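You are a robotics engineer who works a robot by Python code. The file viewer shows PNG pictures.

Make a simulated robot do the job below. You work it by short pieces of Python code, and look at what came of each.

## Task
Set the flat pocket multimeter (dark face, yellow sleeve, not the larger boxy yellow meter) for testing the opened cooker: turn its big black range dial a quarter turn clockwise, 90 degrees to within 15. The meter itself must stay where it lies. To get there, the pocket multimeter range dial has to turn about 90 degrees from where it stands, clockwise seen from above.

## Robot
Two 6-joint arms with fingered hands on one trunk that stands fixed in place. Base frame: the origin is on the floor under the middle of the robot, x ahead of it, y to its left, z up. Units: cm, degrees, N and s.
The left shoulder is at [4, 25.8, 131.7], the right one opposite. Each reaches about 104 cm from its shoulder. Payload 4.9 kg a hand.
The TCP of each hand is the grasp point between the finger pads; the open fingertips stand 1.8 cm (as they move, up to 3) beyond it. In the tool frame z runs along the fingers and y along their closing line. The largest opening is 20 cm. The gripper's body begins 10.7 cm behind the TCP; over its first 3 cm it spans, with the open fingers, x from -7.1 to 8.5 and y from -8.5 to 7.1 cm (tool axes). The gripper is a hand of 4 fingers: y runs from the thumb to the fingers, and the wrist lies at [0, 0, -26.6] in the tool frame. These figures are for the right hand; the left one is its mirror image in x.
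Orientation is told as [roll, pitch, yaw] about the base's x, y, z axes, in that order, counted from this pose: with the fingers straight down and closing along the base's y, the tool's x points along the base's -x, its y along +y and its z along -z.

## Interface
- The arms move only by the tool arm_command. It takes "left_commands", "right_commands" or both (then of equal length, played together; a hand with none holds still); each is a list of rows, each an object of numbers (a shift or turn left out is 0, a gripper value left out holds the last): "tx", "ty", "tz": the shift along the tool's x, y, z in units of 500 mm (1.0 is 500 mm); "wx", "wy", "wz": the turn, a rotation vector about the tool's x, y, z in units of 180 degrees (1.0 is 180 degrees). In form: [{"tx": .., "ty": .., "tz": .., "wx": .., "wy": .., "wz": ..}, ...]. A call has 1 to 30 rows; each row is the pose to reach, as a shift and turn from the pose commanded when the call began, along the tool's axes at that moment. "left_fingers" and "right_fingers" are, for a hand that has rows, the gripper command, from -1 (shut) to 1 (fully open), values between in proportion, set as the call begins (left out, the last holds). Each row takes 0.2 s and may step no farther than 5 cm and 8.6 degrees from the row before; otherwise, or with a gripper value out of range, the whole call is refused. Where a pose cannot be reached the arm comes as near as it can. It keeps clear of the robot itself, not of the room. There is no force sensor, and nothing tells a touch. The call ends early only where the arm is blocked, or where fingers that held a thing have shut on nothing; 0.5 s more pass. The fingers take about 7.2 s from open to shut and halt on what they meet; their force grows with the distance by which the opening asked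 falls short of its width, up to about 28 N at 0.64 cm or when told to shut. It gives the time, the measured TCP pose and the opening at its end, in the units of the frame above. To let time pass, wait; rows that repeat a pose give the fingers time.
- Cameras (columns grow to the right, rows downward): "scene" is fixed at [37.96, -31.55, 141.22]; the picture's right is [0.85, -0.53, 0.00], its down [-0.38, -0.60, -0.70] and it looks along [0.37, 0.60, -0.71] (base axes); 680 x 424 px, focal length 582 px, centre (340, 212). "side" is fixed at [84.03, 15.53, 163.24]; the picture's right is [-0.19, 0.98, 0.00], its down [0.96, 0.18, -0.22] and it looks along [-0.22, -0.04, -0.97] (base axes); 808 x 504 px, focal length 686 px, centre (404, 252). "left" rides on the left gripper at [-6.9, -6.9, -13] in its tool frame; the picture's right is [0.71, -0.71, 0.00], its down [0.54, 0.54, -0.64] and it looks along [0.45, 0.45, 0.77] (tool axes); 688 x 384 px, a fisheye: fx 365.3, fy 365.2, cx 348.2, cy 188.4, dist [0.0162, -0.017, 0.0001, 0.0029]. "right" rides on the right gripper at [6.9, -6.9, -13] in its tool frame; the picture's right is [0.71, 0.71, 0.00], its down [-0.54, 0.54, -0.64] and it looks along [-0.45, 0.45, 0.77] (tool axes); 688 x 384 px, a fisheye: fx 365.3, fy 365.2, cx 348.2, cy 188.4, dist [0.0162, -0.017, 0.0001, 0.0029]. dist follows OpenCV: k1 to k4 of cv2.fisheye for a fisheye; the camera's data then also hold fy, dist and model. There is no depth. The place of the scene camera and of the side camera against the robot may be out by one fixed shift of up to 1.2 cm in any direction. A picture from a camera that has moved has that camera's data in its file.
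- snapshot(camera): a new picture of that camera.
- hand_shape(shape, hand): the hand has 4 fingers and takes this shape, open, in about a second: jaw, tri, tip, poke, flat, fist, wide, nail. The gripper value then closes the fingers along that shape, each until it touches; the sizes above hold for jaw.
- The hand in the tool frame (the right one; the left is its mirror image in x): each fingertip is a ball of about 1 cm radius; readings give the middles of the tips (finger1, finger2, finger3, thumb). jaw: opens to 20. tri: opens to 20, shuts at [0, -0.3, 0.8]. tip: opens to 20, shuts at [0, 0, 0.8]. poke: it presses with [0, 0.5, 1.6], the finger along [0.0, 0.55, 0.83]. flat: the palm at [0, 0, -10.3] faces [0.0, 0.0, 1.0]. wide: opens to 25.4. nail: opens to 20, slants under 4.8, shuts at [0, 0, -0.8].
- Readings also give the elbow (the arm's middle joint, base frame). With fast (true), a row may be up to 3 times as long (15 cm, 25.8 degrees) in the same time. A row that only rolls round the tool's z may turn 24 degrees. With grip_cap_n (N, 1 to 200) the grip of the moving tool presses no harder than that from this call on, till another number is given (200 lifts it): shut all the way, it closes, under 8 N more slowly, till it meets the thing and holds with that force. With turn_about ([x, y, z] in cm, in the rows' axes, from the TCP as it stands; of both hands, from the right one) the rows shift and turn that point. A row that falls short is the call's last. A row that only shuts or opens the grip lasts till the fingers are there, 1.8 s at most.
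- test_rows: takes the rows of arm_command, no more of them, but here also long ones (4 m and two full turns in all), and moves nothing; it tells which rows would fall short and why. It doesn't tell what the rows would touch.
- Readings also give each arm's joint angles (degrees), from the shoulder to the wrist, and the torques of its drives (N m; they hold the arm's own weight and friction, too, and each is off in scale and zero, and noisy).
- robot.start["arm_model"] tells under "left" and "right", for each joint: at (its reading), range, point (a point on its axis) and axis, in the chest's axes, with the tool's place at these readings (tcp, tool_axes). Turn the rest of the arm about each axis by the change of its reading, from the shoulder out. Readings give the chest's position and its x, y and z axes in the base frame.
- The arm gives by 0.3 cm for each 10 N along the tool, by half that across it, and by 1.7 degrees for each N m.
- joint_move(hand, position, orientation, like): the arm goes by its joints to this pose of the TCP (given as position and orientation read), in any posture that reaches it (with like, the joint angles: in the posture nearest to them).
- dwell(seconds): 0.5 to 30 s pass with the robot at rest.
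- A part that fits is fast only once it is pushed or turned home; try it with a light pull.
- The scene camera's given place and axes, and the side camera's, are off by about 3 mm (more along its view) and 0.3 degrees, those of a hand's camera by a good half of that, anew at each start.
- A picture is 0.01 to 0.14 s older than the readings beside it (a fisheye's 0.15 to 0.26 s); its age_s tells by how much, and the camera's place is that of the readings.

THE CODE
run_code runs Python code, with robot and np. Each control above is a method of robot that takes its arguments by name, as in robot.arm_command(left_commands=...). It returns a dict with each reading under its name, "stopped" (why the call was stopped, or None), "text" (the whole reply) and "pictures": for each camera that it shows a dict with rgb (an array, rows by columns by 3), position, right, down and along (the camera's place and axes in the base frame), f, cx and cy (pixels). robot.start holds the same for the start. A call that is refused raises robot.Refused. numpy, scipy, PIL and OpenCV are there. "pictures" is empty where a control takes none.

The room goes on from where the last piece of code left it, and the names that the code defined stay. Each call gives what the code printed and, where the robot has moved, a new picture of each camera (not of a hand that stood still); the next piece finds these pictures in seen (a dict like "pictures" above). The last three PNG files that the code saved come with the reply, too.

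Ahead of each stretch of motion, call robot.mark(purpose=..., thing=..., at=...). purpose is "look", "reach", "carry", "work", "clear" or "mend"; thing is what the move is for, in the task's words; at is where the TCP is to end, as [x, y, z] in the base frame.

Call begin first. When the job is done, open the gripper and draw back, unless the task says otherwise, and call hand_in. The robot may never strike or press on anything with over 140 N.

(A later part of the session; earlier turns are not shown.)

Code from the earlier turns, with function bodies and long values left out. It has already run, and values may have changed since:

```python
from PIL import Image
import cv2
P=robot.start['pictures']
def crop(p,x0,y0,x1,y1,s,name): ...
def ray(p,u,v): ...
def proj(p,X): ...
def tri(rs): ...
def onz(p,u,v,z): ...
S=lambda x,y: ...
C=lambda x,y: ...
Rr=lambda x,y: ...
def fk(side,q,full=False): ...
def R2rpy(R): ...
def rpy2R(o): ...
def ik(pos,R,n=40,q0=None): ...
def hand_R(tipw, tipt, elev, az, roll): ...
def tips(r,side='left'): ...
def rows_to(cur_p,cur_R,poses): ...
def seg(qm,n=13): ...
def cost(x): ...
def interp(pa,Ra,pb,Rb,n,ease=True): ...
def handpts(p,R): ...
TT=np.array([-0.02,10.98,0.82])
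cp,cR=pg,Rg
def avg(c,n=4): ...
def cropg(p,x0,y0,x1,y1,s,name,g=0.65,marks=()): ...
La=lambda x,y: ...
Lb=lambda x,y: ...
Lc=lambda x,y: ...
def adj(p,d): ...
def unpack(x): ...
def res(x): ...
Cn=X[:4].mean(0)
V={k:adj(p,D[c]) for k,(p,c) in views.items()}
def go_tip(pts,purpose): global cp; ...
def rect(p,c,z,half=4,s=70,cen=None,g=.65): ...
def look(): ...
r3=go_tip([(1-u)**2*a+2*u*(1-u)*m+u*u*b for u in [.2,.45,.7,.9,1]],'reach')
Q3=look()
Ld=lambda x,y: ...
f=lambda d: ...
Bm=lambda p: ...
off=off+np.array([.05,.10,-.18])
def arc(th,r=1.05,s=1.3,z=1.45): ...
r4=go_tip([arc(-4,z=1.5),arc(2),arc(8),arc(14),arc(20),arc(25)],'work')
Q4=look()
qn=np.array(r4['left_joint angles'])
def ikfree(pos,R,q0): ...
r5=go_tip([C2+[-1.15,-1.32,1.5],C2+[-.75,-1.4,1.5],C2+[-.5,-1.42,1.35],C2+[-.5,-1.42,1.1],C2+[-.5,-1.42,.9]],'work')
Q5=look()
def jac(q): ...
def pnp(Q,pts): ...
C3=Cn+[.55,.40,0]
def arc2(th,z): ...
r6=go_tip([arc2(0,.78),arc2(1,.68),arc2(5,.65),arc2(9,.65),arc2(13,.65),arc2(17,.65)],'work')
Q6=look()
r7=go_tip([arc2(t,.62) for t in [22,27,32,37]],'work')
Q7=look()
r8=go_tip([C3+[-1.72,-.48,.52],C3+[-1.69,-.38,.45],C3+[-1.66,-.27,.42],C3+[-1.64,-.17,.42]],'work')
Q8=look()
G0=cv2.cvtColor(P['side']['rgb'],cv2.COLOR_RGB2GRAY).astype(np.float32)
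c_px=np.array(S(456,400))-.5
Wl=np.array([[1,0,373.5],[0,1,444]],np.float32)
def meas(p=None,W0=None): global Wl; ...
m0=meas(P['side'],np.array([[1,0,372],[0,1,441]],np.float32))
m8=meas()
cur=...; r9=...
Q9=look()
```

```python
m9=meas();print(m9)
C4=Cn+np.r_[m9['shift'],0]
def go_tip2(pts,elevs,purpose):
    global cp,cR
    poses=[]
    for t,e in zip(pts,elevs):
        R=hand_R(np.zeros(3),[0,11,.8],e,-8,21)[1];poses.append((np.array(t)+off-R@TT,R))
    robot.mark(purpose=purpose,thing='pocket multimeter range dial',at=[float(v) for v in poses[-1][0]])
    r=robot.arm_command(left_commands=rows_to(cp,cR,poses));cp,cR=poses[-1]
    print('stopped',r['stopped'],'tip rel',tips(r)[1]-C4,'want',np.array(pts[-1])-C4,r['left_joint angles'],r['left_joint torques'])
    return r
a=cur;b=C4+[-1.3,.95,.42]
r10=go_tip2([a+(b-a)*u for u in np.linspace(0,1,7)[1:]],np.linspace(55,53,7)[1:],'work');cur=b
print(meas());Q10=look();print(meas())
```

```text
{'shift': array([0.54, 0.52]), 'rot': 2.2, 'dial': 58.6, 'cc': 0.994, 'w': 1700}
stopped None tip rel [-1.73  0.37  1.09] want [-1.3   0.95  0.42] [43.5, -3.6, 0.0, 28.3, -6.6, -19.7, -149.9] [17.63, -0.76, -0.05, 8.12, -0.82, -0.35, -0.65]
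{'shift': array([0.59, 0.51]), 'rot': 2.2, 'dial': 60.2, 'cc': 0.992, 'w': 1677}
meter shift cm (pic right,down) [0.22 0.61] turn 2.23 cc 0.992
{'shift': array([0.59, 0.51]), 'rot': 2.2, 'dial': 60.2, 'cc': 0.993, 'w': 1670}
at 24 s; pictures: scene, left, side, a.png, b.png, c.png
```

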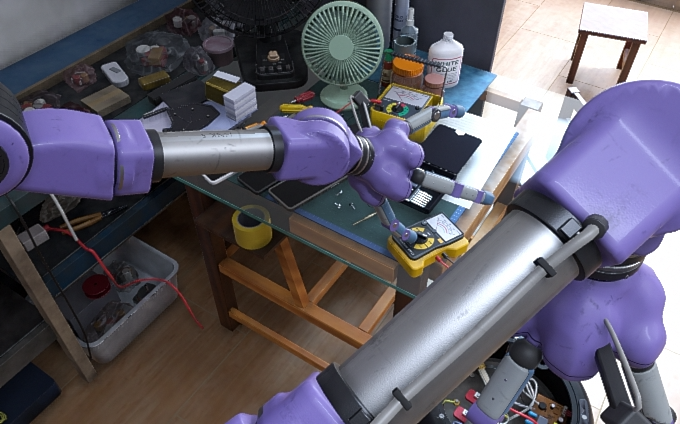

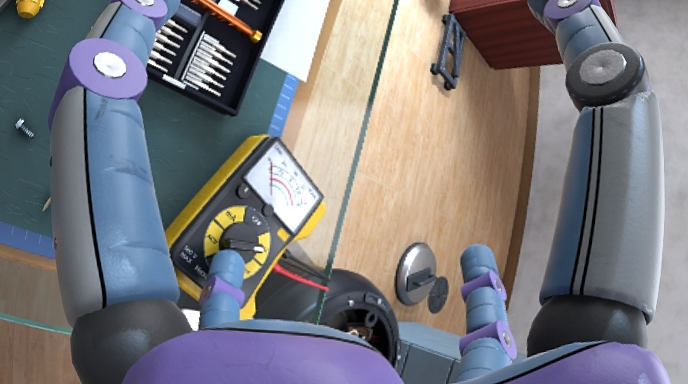

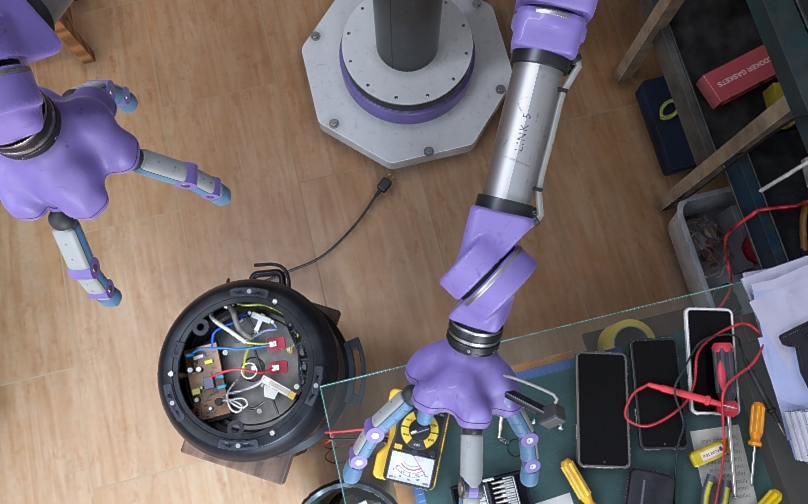

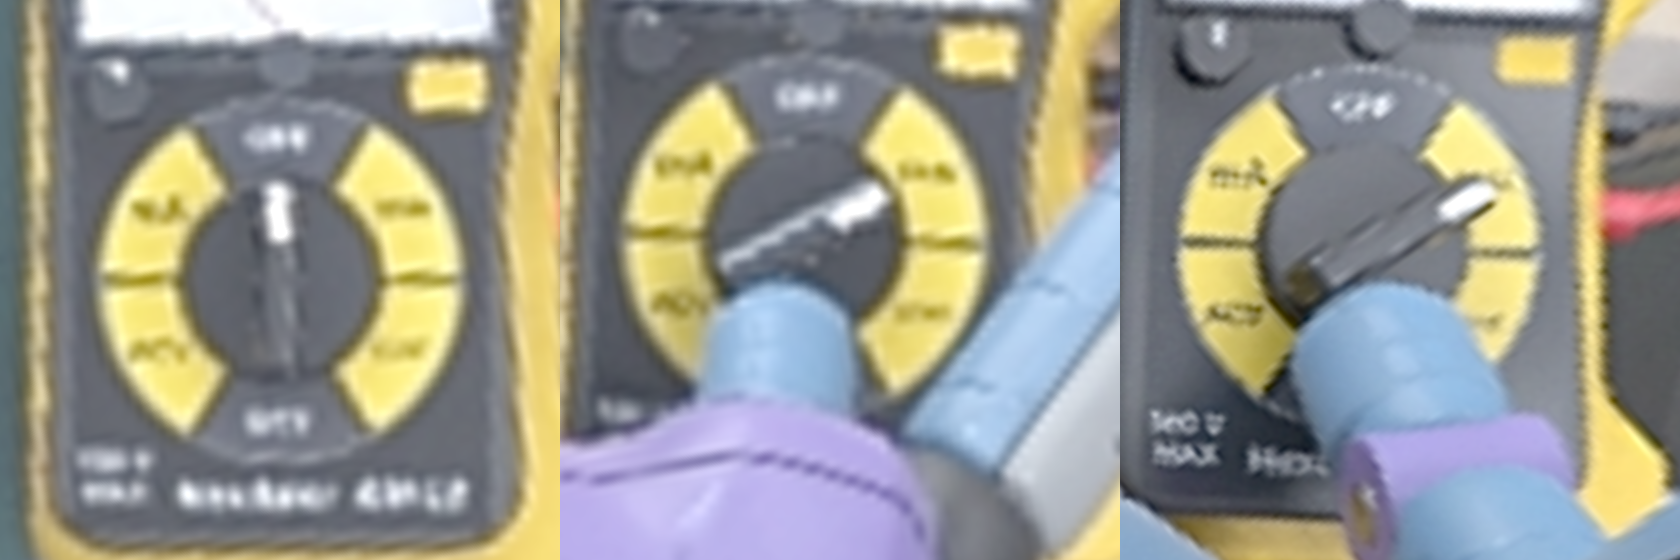

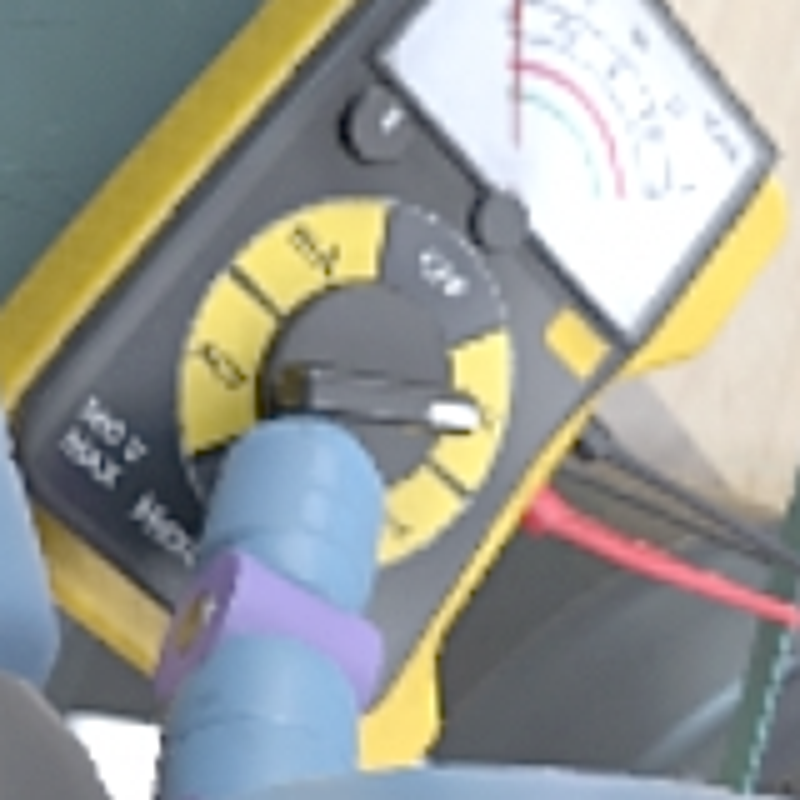

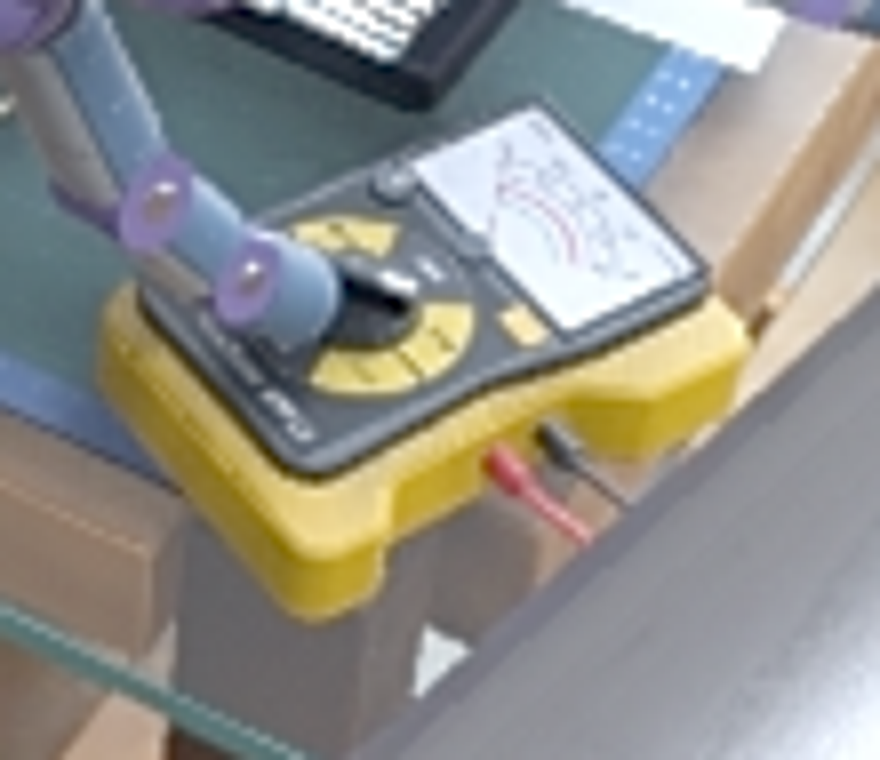

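```python
for n,Q,W0,r in [('Q3',Q3,[372,441],r3),('Q4',Q4,[373.5,440],r4),('Q5',Q5,[373.5,444],r5),('Q6',Q6,[373.5,444],r6),('Q7',Q7,[373.5,444],r7),('Q8',Q8,[373.5,444],r8),('Q9',Q9,[373.5,444],r9),('Q10',Q10,[373.5,444],r10)]:
    print(n,meas(Q['side'],np.array([[1,0,W0[0]],[0,1,W0[1]]],np.float32)),r['left_joint torques'],r['left_fingertips'][1])
print(r10['left_position'],r10['left_orientation'],cp,R2rpy(cR),jac(r10['left_joint angles']),ikfree(cp,cR,qn))
Qn=look()
ims=[rect(Q['left'],'left',Cn[2]+1.2,half=3,s=70,cen=Cn+np.r_[sh,0],g=.5) for Q,sh in [(Q3,[0,0]),(Q4,[0,.35]),(Q5,[.5,.4]),(Q6,[.5,.4]),(Q7,[.5,.5]),(Q8,[.5,.5]),(Q10,[.5,.5]),(Qn,[.5,.5])]]
Image.fromarray(np.vstack([np.hstack(ims[:4]),np.hstack(ims[4:])])).save('c.png');print(meas())
```

```text
Q3 {'shift': array([-0.01, -0.01]), 'rot': -0.2, 'dial': 1.0, 'cc': 0.997, 'w': 1224} [28.44, -3.77, 0.11, 15.57, -0.32, 0.9, -0.36] [-0.02, 10.96, 0.85]
Q4 {'shift': array([-0.04,  0.34]), 'rot': 2.1, 'dial': 3.8, 'cc': 0.994, 'w': 1434} [27.84, -2.88, 0.46, 15.81, -0.4, 0.68, -0.43] [0.07, 11.03, 0.84]
Q5 {'shift': array([0.53, 0.45]), 'rot': 2.5, 'dial': 5.7, 'cc': 0.993, 'w': 1312} [25.88, -3.28, -0.33, 12.95, -0.32, 0.78, -0.19] [-0.09, 10.85, 0.8]
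Q6 {'shift': array([0.53, 0.46]), 'rot': 2.5, 'dial': 4.3, 'cc': 0.994, 'w': 1334} [21.31, -2.09, -0.43, 11.31, -0.25, -0.39, -0.64] [0.2, 10.77, 0.89]
Q7 {'shift': array([0.5 , 0.49]), 'rot': 2.4, 'dial': 6.6, 'cc': 0.993, 'w': 1430} [19.77, 0.56, -0.69, 10.21, -0.95, -1.16, -0.9] [0.11, 11.0, 0.78]
Q8 {'shift': array([0.51, 0.51]), 'rot': 2.3, 'dial': 7.5, 'cc': 0.993, 'w': 1406} [17.56, 3.26, -0.15, 7.81, -1.32, -1.69, -1.18] [0.07, 11.0, 0.82]
Q9 {'shift': array([0.54, 0.52]), 'rot': 2.3, 'dial': 44.2, 'cc': 0.993, 'w': 1416} [17.29, 2.06, 0.14, 8.31, -1.41, -1.29, -0.96] [-0.2, 11.06, 0.72]
Q10 {'shift': array([0.59, 0.51]), 'rot': 2.2, 'dial': 60.3, 'cc': 0.992, 'w': 1674} [17.63, -0.76, -0.05, 8.12, -0.82, -0.35, -0.65] [0.18, 11.14, 0.68]
[90.36, 21.02, 76.2] [-54.1, 12.1, 98.5] [90.   21.52 75.51] [-57.02  12.45  99.04] [[ 0.65  0.05  0.    0.4  -0.    0.21  0.02]
 [-0.    1.03  0.    0.01 -0.18 -0.12 -0.11]
 [ 0.81 -0.05  0.    0.53  0.02  0.15  0.02]] (array([  41.22,   -3.73,    0.  ,   29.58,  -15.51,  -15.72, -142.85]), np.float64(8.9472254457909e-25))
meter shift cm (pic right,down) [0.22 0.61] turn 2.24 cc 0.992
{'shift': array([0.59, 0.51]), 'rot': 2.2, 'dial': 60.2, 'cc': 0.992, 'w': 1678}
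at 24 s; pictures: a.png, b.png, c.png
```

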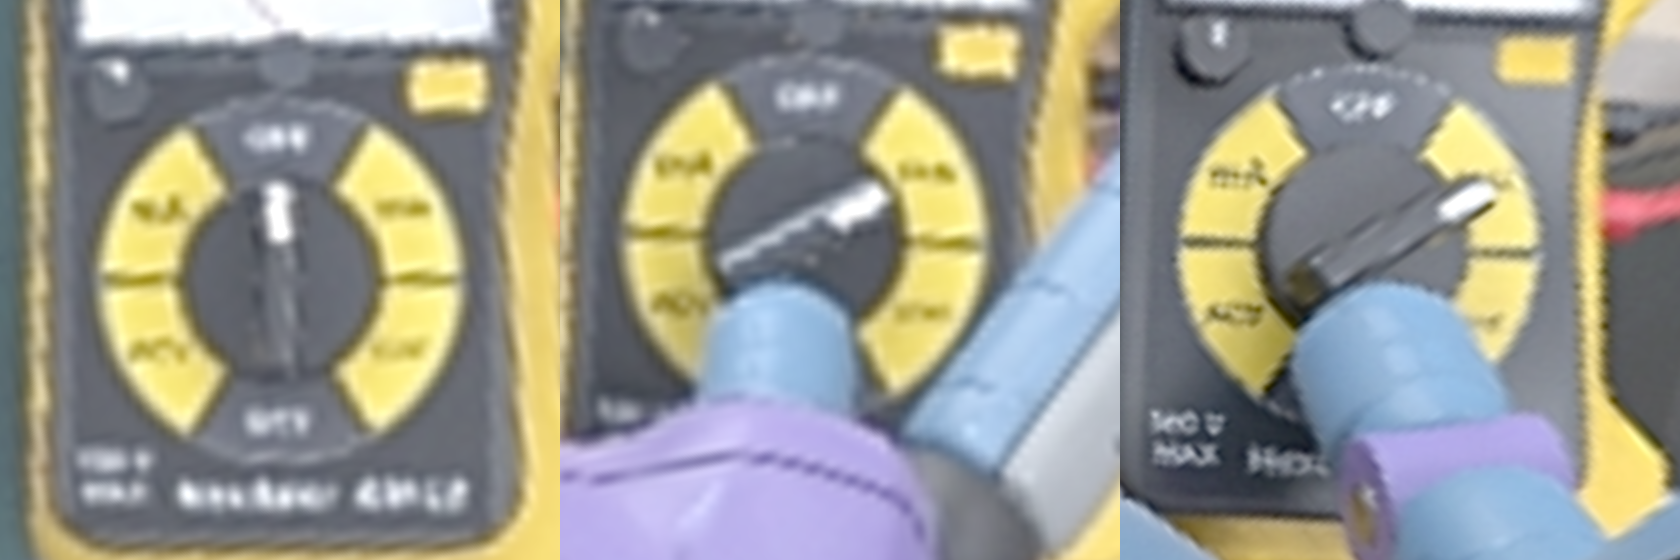

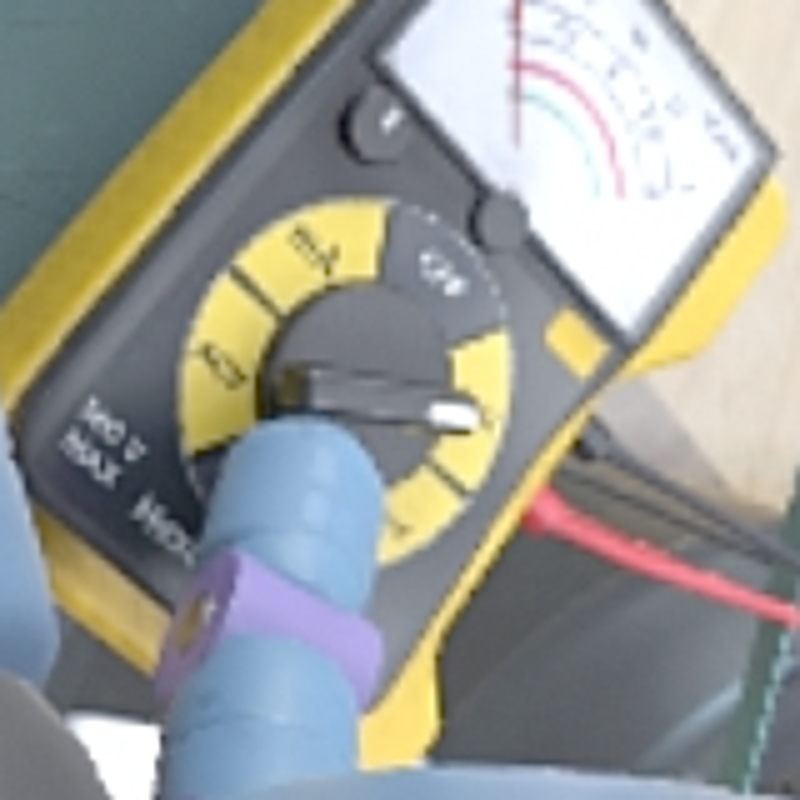

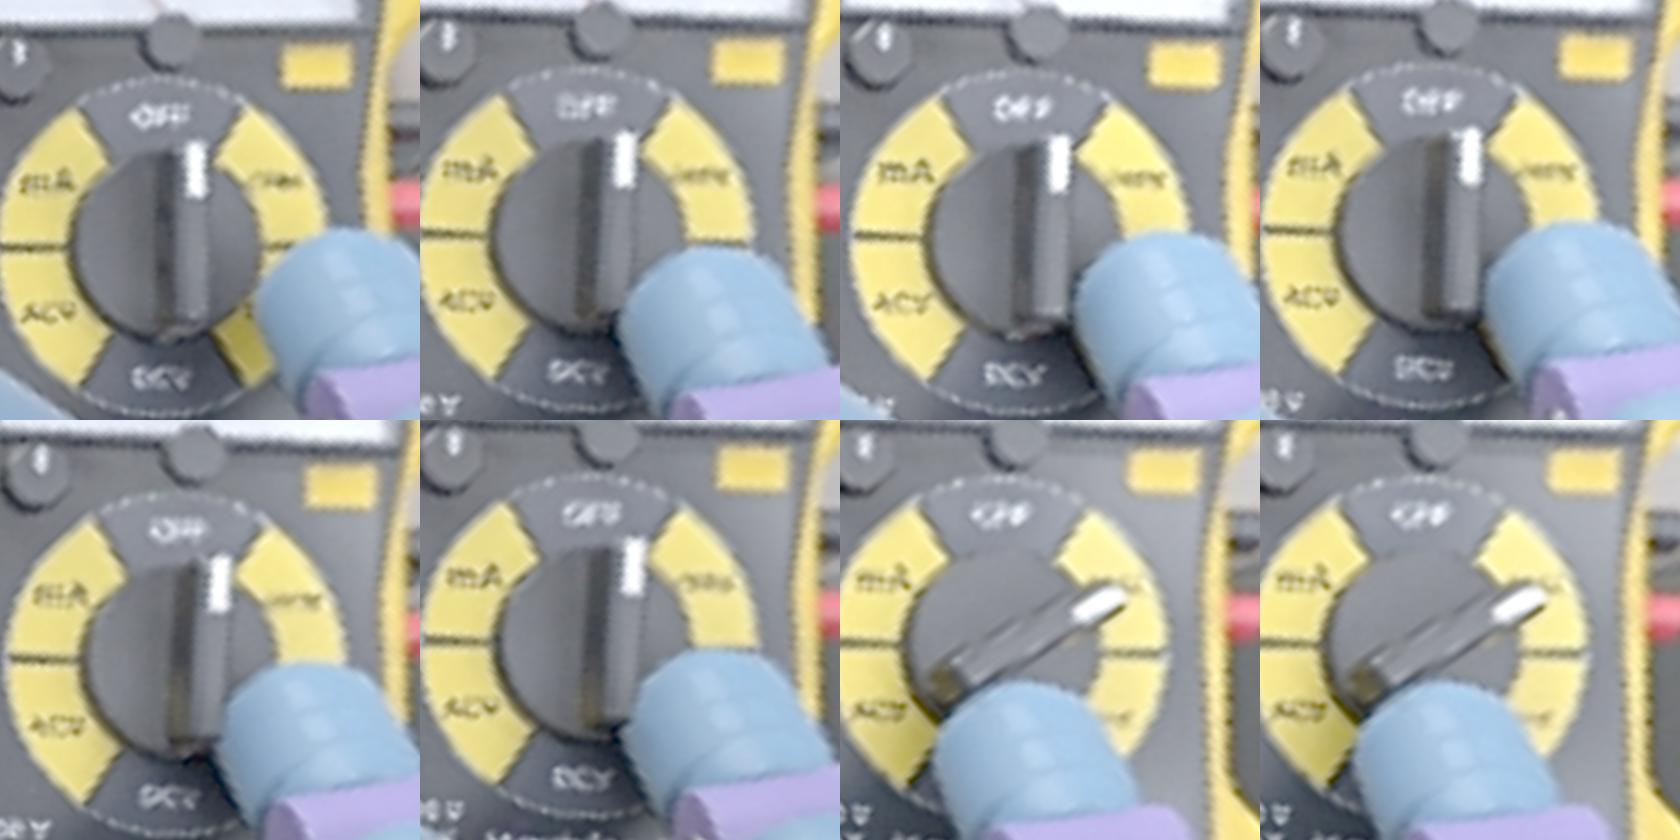

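```python
m10=meas();C4=Cn+np.r_[m10['shift'],0]
a=cur;b=C4+[-2.0,1.0,.32]
r11=go_tip2([a+(b-a)*u for u in [.25,.5,.75,1]],[53]*4,'work');cur=b
for k in range(7):
    m=meas();print(m,r11['left_orientation'],r11['left_fingertips'][1])
    if m['dial']>70 or np.linalg.norm(m['shift']-m10['shift'])>.15 or k==6: break
    cur=cur+[0,.12,0];r11=go_tip2([cur],[53],'work')
import time;time.sleep(.6)
Q11=look();print(meas())
```

```text
stopped None tip rel [-1.83  0.3   1.02] want [-2.    1.    0.32] [39.8, -3.7, 0.0, 33.5, -7.4, -19.7, -147.8] [18.95, 0.83, 0.04, 9.96, -1.04, -0.64, -0.88]
{'shift': array([0.58, 0.53]), 'rot': 2.3, 'dial': 59.1, 'cc': 0.994, 'w': 1656} [-55.5, 13.7, 99.3] [0.15, 10.83, 0.94]
stopped None tip rel [-1.79  0.43  1.01] want [-2.    1.12  0.32] [39.8, -3.6, 0.0, 33.4, -7.0, -19.5, -148.0] [18.48, 2.59, -0.48, 8.71, -1.18, -1.05, -0.96]
{'shift': array([0.58, 0.54]), 'rot': 2.3, 'dial': 59.6, 'cc': 0.993, 'w': 1693} [-55.6, 13.8, 99.2] [0.06, 10.85, 0.95]
stopped None tip rel [-1.91  0.46  0.99] want [-2.    1.24  0.32] [39.4, -3.6, 0.0, 34.0, -7.6, -19.1, -147.3] [17.36, 2.97, 0.54, 9.67, -1.18, -1.45, -0.99]
{'shift': array([0.57, 0.55]), 'rot': 2.3, 'dial': 59.2, 'cc': 0.992, 'w': 1689} [-56.0, 14.3, 99.5] [0.09, 10.93, 0.82]
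stopped None tip rel [-1.81  0.38  1.05] want [-2.    1.36  0.32] [39.5, -3.5, 0.0, 33.9, -7.1, -19.2, -147.7] [17.79, 3.42, 0.06, 8.24, -1.45, -1.36, -1.16]
{'shift': array([0.57, 0.56]), 'rot': 2.3, 'dial': 61.2, 'cc': 0.991, 'w': 1738} [-56.0, 14.3, 99.5] [0.11, 11.03, 0.83]
stopped None tip rel [-1.88  0.59  0.98] want [-2.    1.48  0.32] [39.5, -3.4, 0.0, 33.9, -6.4, -19.2, -148.0] [17.57, 4.3, -0.2, 8.49, -1.5, -1.66, -1.27]
{'shift': array([0.57, 0.57]), 'rot': 2.3, 'dial': 62.0, 'cc': 0.987, 'w': 1717} [-55.9, 14.5, 99.5] [0.11, 11.03, 0.83]
stopped None tip rel [-2.11  0.68  1.04] want [-2.    1.6   0.32] [39.4, -3.3, 0.0, 34.1, -6.4, -19.2, -148.1] [17.58, 4.28, 0.15, 8.42, -1.4, -1.53, -1.2]
{'shift': array([0.58, 0.58]), 'rot': 2.3, 'dial': 60.2, 'cc': 0.979, 'w': 1654} [-55.9, 14.4, 99.5] [0.04, 11.05, 0.74]
stopped None tip rel [-2.06  0.86  1.06] want [-2.    1.72  0.32] [39.3, -3.2, 0.0, 34.3, -5.9, -19.3, -148.6] [16.88, 4.3, -0.33, 7.93, -1.51, -1.52, -1.31]
{'shift': array([0.58, 0.6 ]), 'rot': 2.4, 'dial': 60.2, 'cc': 0.969, 'w': 1679} [-55.9, 14.4, 99.5] [0.04, 11.05, 0.74]
meter shift cm (pic right,down) [0.29 0.6 ] turn 2.4 cc 0.969
{'shift': array([0.58, 0.6 ]), 'rot': 2.4, 'dial': 60.3, 'cc': 0.969, 'w': 1677}
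at 29 s; pictures: scene, left, side, a.png, b.png, c.png
```

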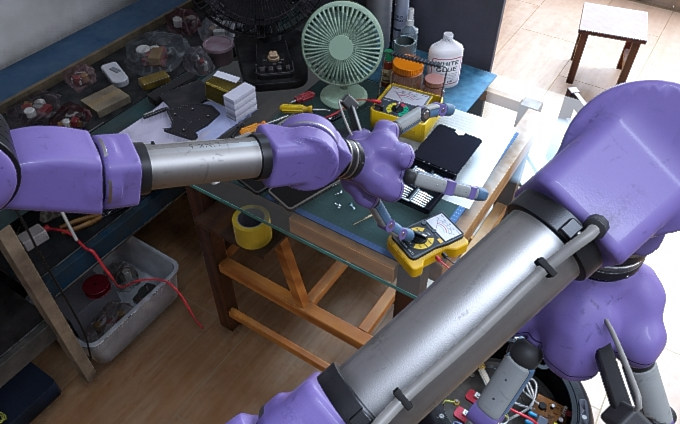

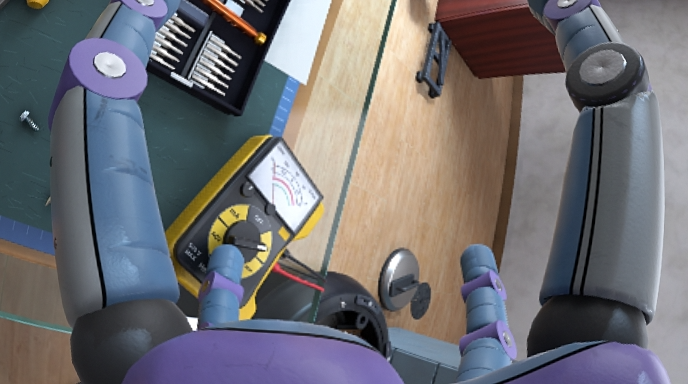

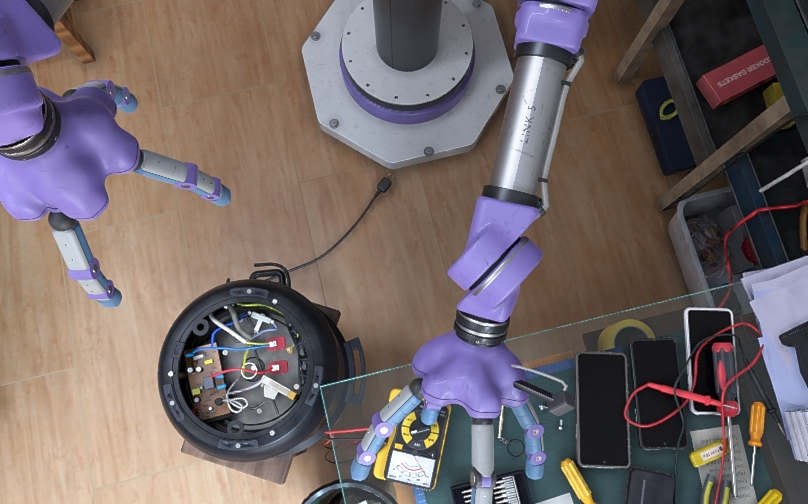

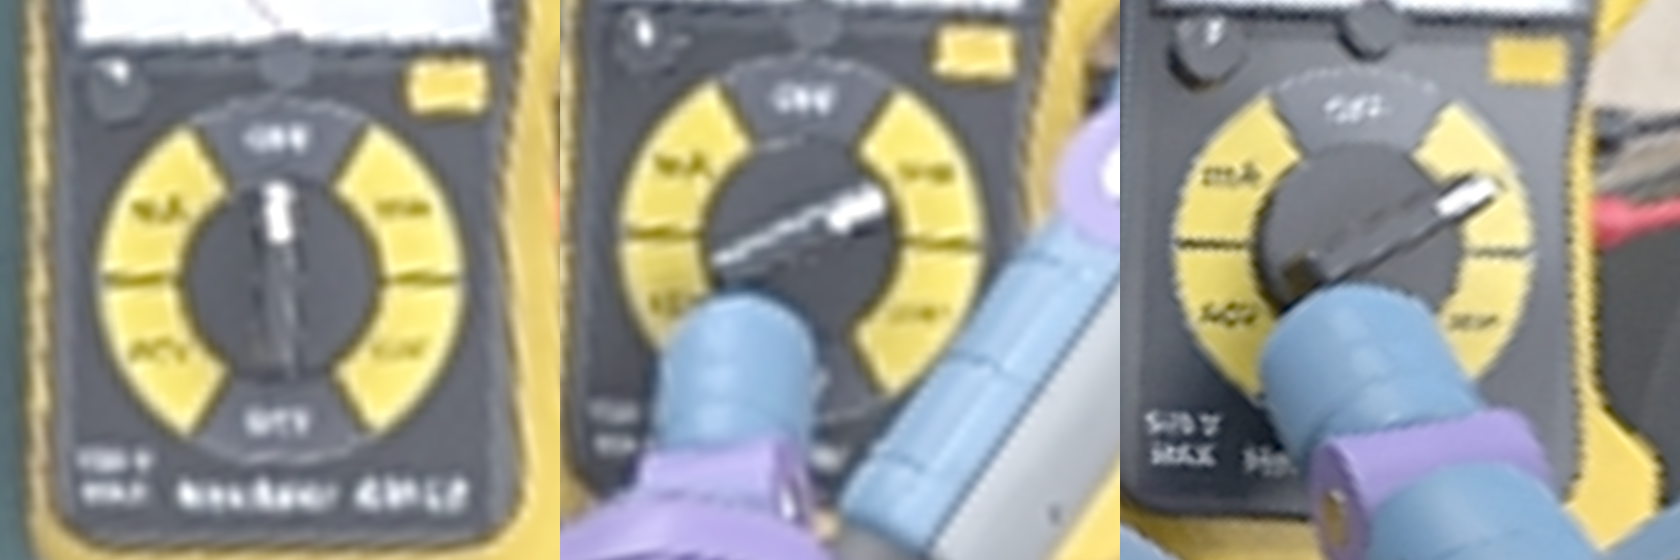

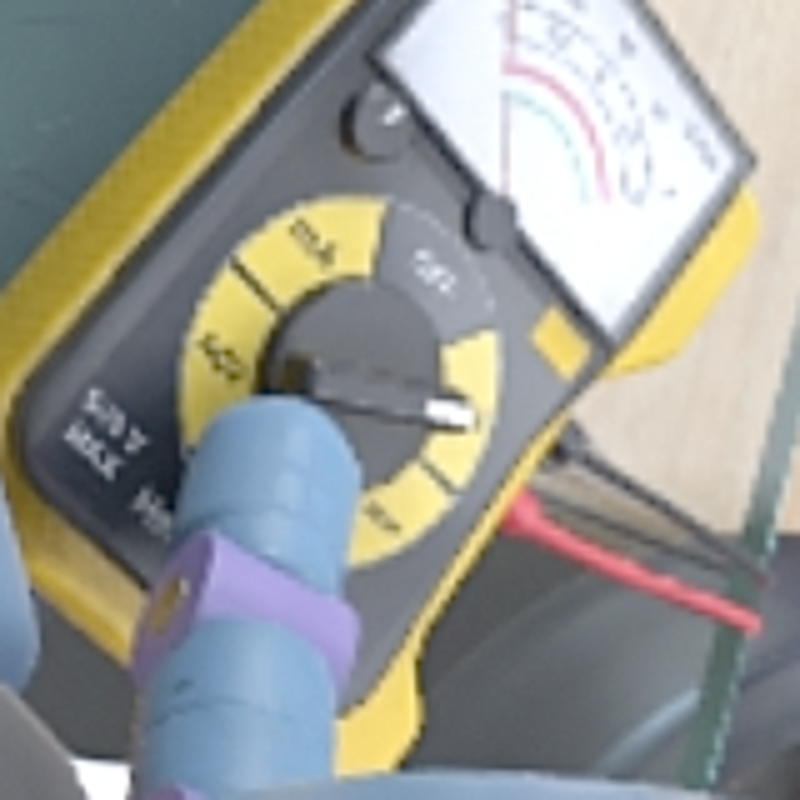

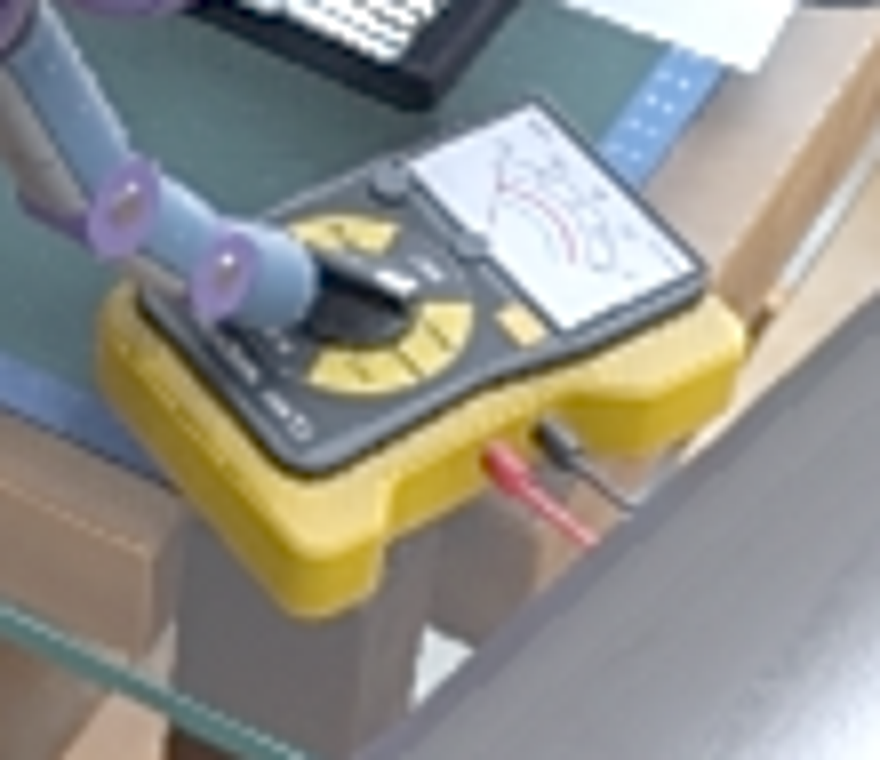

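```python
C5=Cn+[.58,.58,0]
act=C5+[-1.9,.85,0]
pts=[cur+(act+[-.05,0,1.3]-cur)*.5,act+[-.05,0,1.3],act+[0,-.15,1.8],C5+[-1.68,.2,1.85],C5+[-1.47,-.02,1.65],C5+[-1.45,-.03,1.35],C5+[-1.6,.02,1.05],C5+[-1.77,.08,.75],C5+[-1.93,.13,.5]]
r12=go_tip2(pts,[53]*len(pts),'mend');cur=pts[-1]
Q12=look();print(meas(),r12['left_orientation'],r12['left_fingertips'][1])
```

```text
stopped None tip rel [-1.9   0.38  0.93] want [-1.94  0.2   0.5 ] [39.8, -4.3, 0.0, 33.4, -10.1, -20.2, -146.9] [21.73, -6.79, -0.34, 11.17, 0.55, 0.78, -0.01]
meter shift cm (pic right,down) [0.19 0.65] turn 2.24 cc 0.994
{'shift': array([0.64, 0.49]), 'rot': 2.2, 'dial': 60.6, 'cc': 0.994, 'w': 1476} [-55.3, 11.9, 98.6] [0.03, 10.49, 1.05]
at 32 s; pictures: scene, left, side, a.png, b.png, c.png
```

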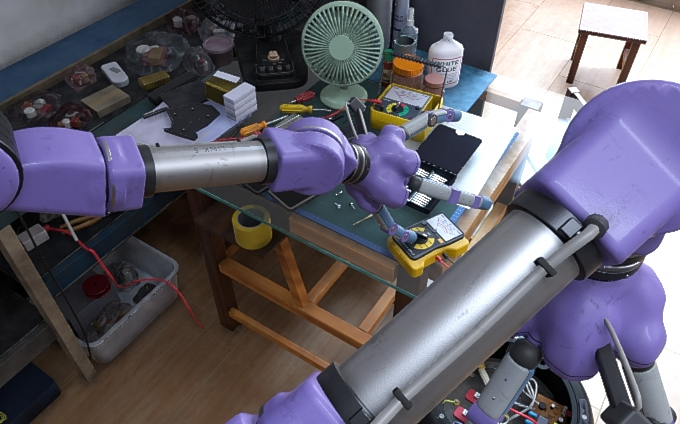

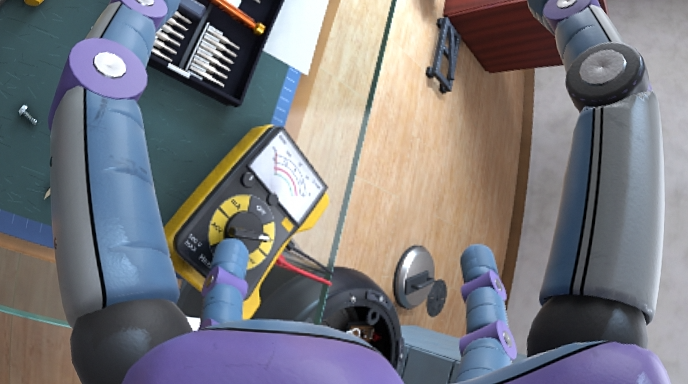

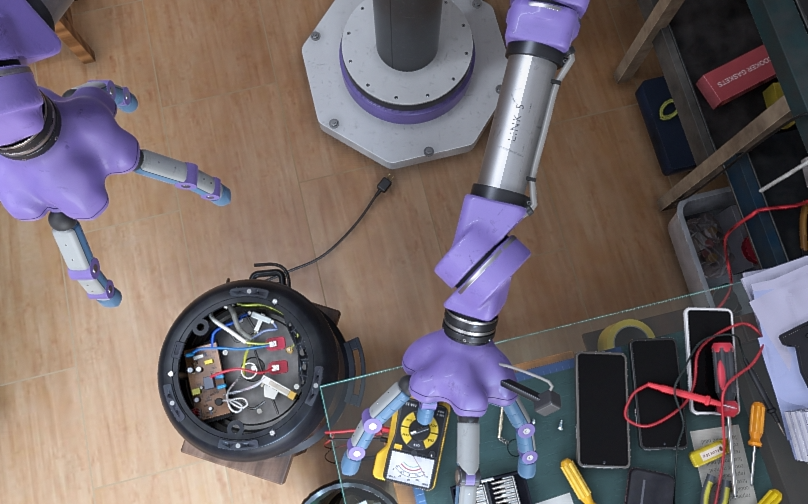

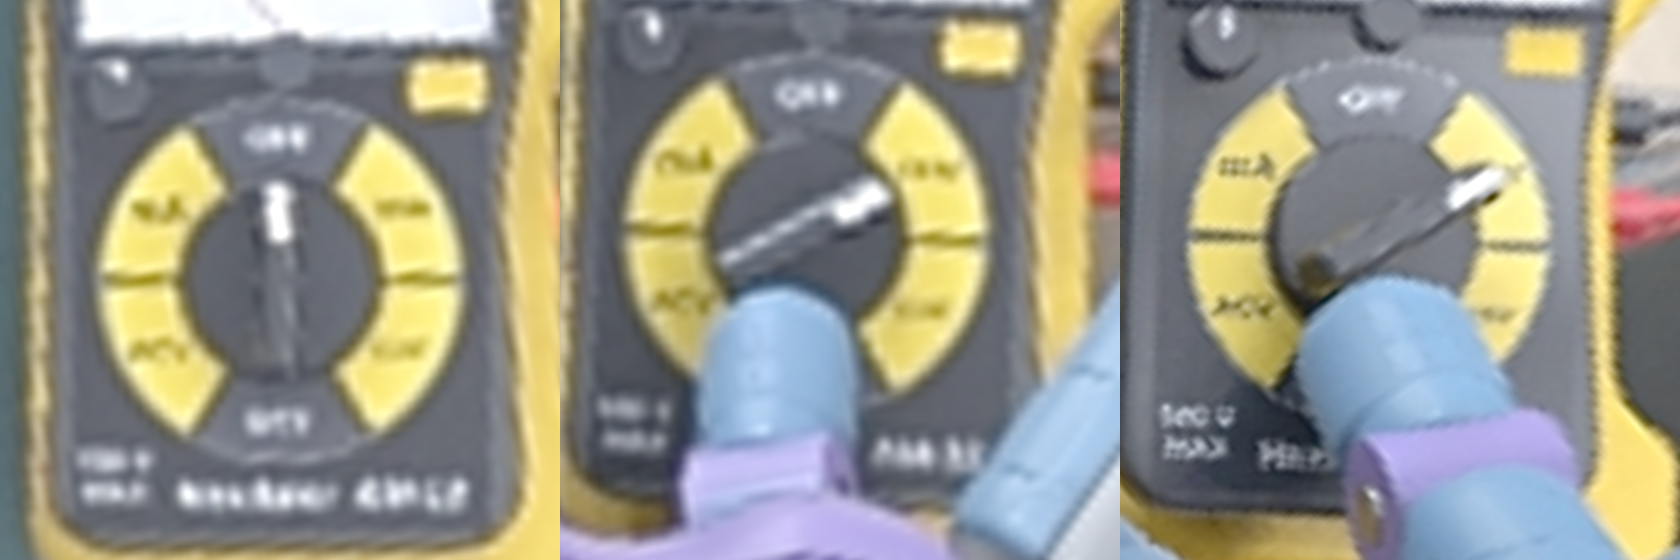

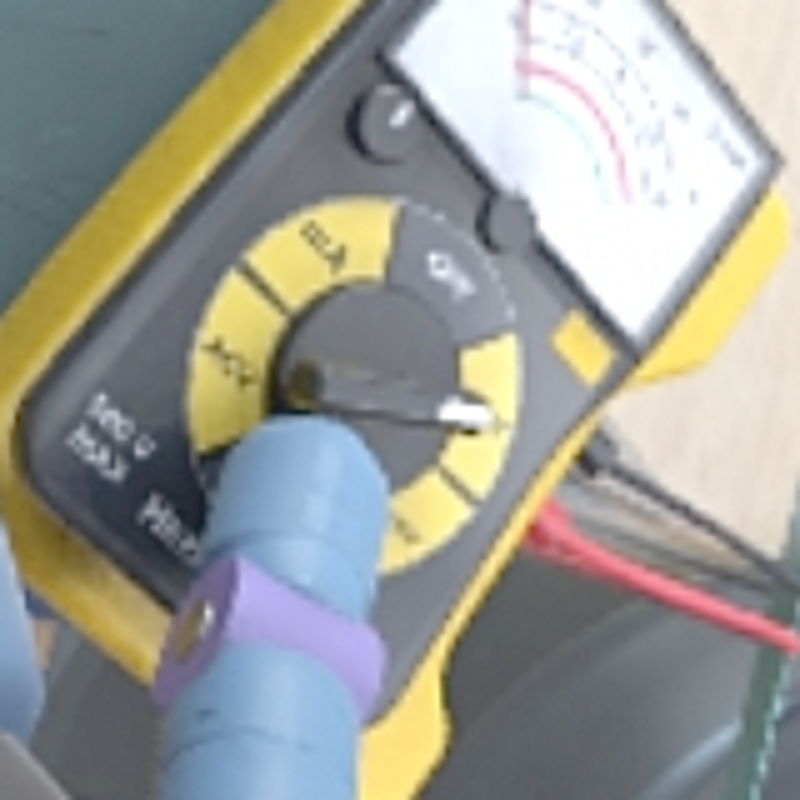

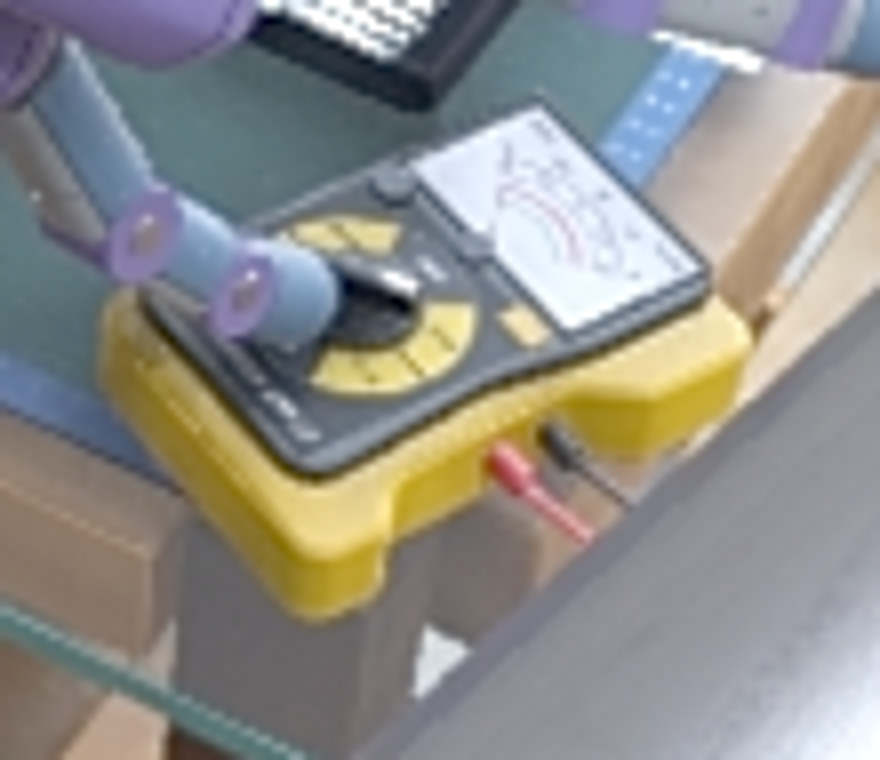

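```python
C6=Cn+[.64,.49,0];C4=C6
pts=[C6+[-1.9,.35,1.1],C6+[-1.9,.42,1.8],C6+[-1.9,.45,2.6],C6+[-1.6,.55,3.25],C6+[-1.1,.72,3.4],C6+[-.8,.8,3.05]]
r13=go_tip2(pts,[53,53,52.7,52.3,52,52],'mend');cur=pts[-1]
Q13=look();print(meas(),r13['left_orientation'],R2rpy(cR),r13['left_fingertips'][1])
```

```text
stopped None tip rel [-1.04  0.83  2.88] want [-0.8   0.8   3.05] [39.1, -3.8, 0.0, 36.8, -9.2, -20.5, -146.9] [27.08, -3.14, -0.26, 15.79, -0.17, 0.91, -0.41]
meter shift cm (pic right,down) [0.22 0.62] turn 2.21 cc 0.99
{'shift': array([0.6 , 0.52]), 'rot': 2.2, 'dial': 52.6, 'cc': 0.99, 'w': 1542} [-57.7, 12.9, 98.8] [-58.    12.75  98.83] [0.01, 11.05, 0.77]
at 34 s; pictures: scene, left, side, a.png, b.png, c.png
```

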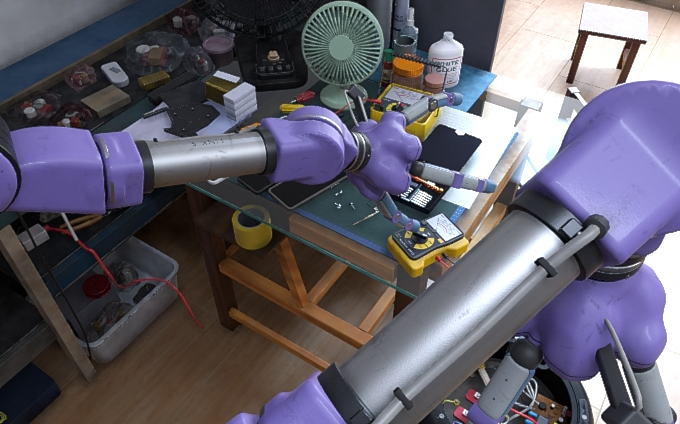

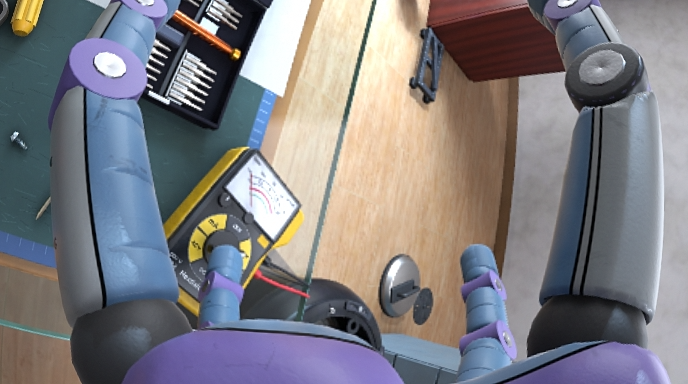

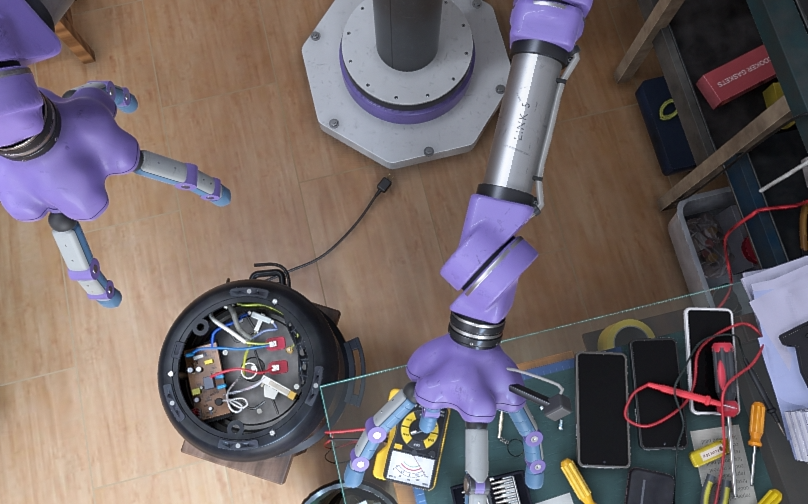

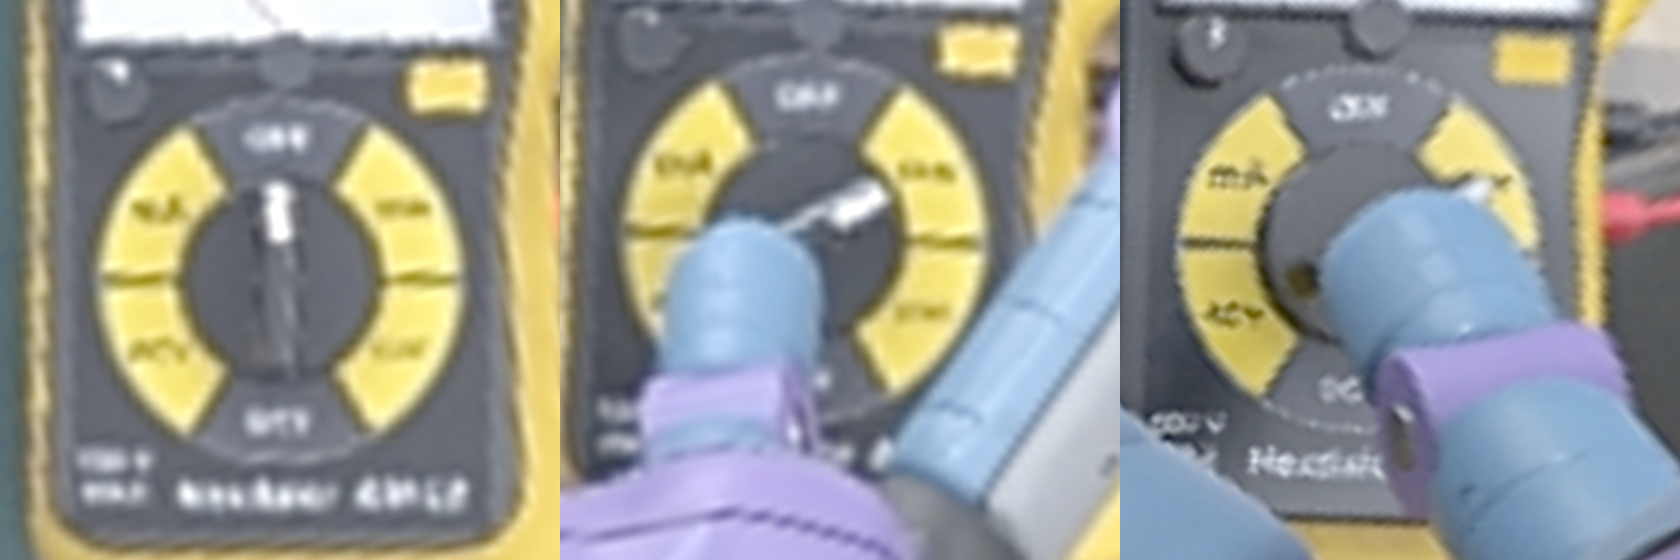

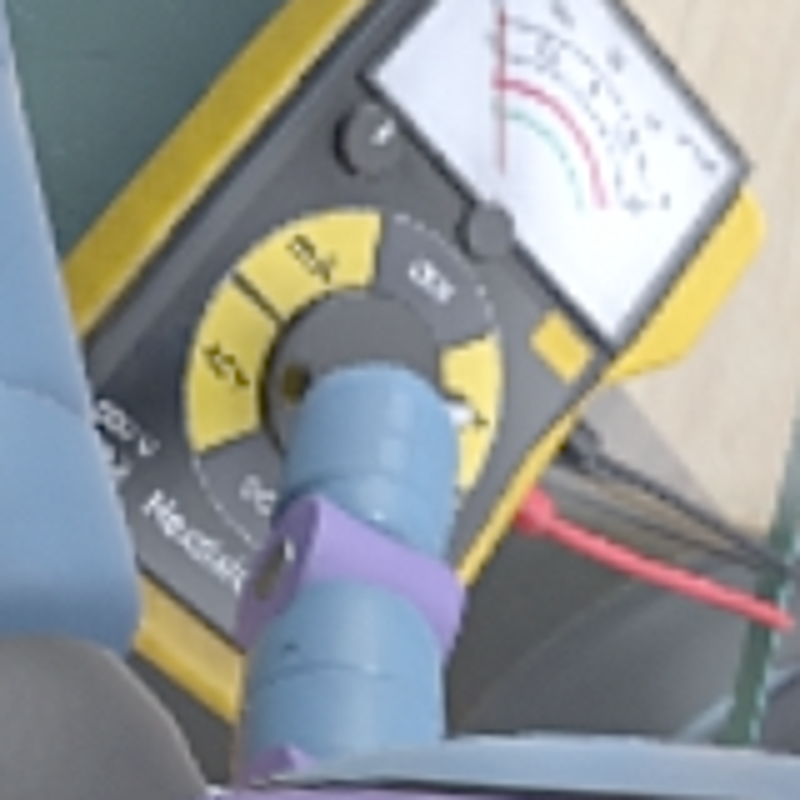

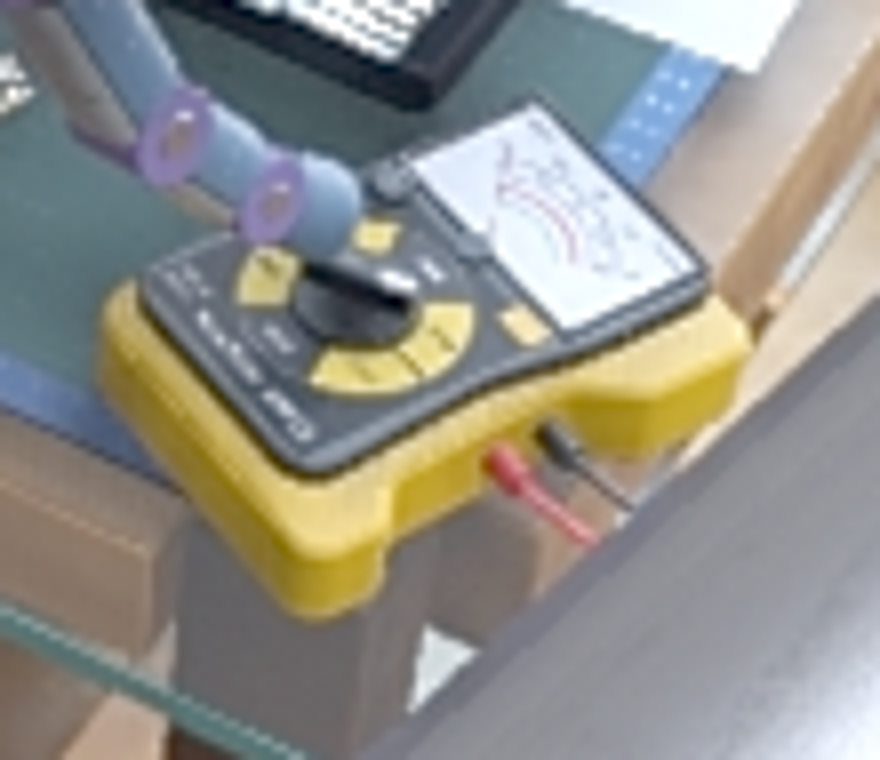

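```python
def meas(p=None):
    p=p or robot.snapshot(camera='side')['pictures']['side']
    b=cv2.cvtColor(p['rgb'],cv2.COLOR_RGB2GRAY).astype(np.float32)
    cc,W=cv2.findTransformECC(G0[441:488,384:438],b,np.array([[1,0,385.5],[0,1,445]],np.float32),cv2.MOTION_EUCLIDEAN,(3,100,1e-6),None,3)
    c=W@np.r_[c_px-[384,441],1];rot=np.degrees(np.arctan2(W[1,0],W[0,0]))
    cw=onz(V['side'],*(c+.5),Cn[2]);ct=proj(V['side'],cw+[0,0,1.2])-.5
    yy,xx=np.mgrid[:b.shape[0],:b.shape[1]];rr=np.hypot(xx-ct[0],yy-ct[1]);m=(rr<10.3)&(rr>3)&(xx<ct[0]-2.5)
    w=np.clip(p['rgb'].min(2).astype(float)-160,0,None)*m
    d=np.array([(w*xx).sum(),(w*yy).sum()])/max(w.sum(),1e-6)
    dw=onz(V['side'],*(d+.5),Cn[2]+1.2)-cw
    return dict(shift=(cw-onz(V['side'],*(c_px+.5),Cn[2]))[:2],rot=round(float(rot),1),dial=round(float(-np.degrees(np.arctan2(dw[1],dw[0]))-rot),1),cc=round(cc,3),w=int(w.sum()))
m13=meas();print(m13)
pts=[C6+[-.76,.8,2.7],C6+[-.8,.86,2.35],C6+[-.9,.98,2.0],C6+[-.98,1.1,1.7]]
r14=go_tip2(pts,[52]*4,'work');cur=pts[-1]
Q14=look();print(meas(),r14['left_orientation'],r14['left_fingertips'][1])
```

```text
{'shift': array([0.61, 0.53]), 'rot': 2.4, 'dial': 62.6, 'cc': 0.995, 'w': 819}
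stopped None tip rel [-0.72  0.86  2.09] want [-0.98  1.1   1.7 ] [40.3, -3.5, 0.0, 33.5, -9.2, -18.6, -147.2] [23.43, -1.02, -0.74, 12.45, -0.54, 0.21, -0.49]
meter shift cm (pic right,down) [0.22 0.63] turn 2.2 cc 0.982
{'shift': array([0.62, 0.53]), 'rot': 2.4, 'dial': 72.7, 'cc': 0.994, 'w': 902} [-57.2, 13.2, 98.9] [0.25, 10.55, 1.03]
at 35 s; pictures: scene, left, side, a.png, b.png, c.png
```

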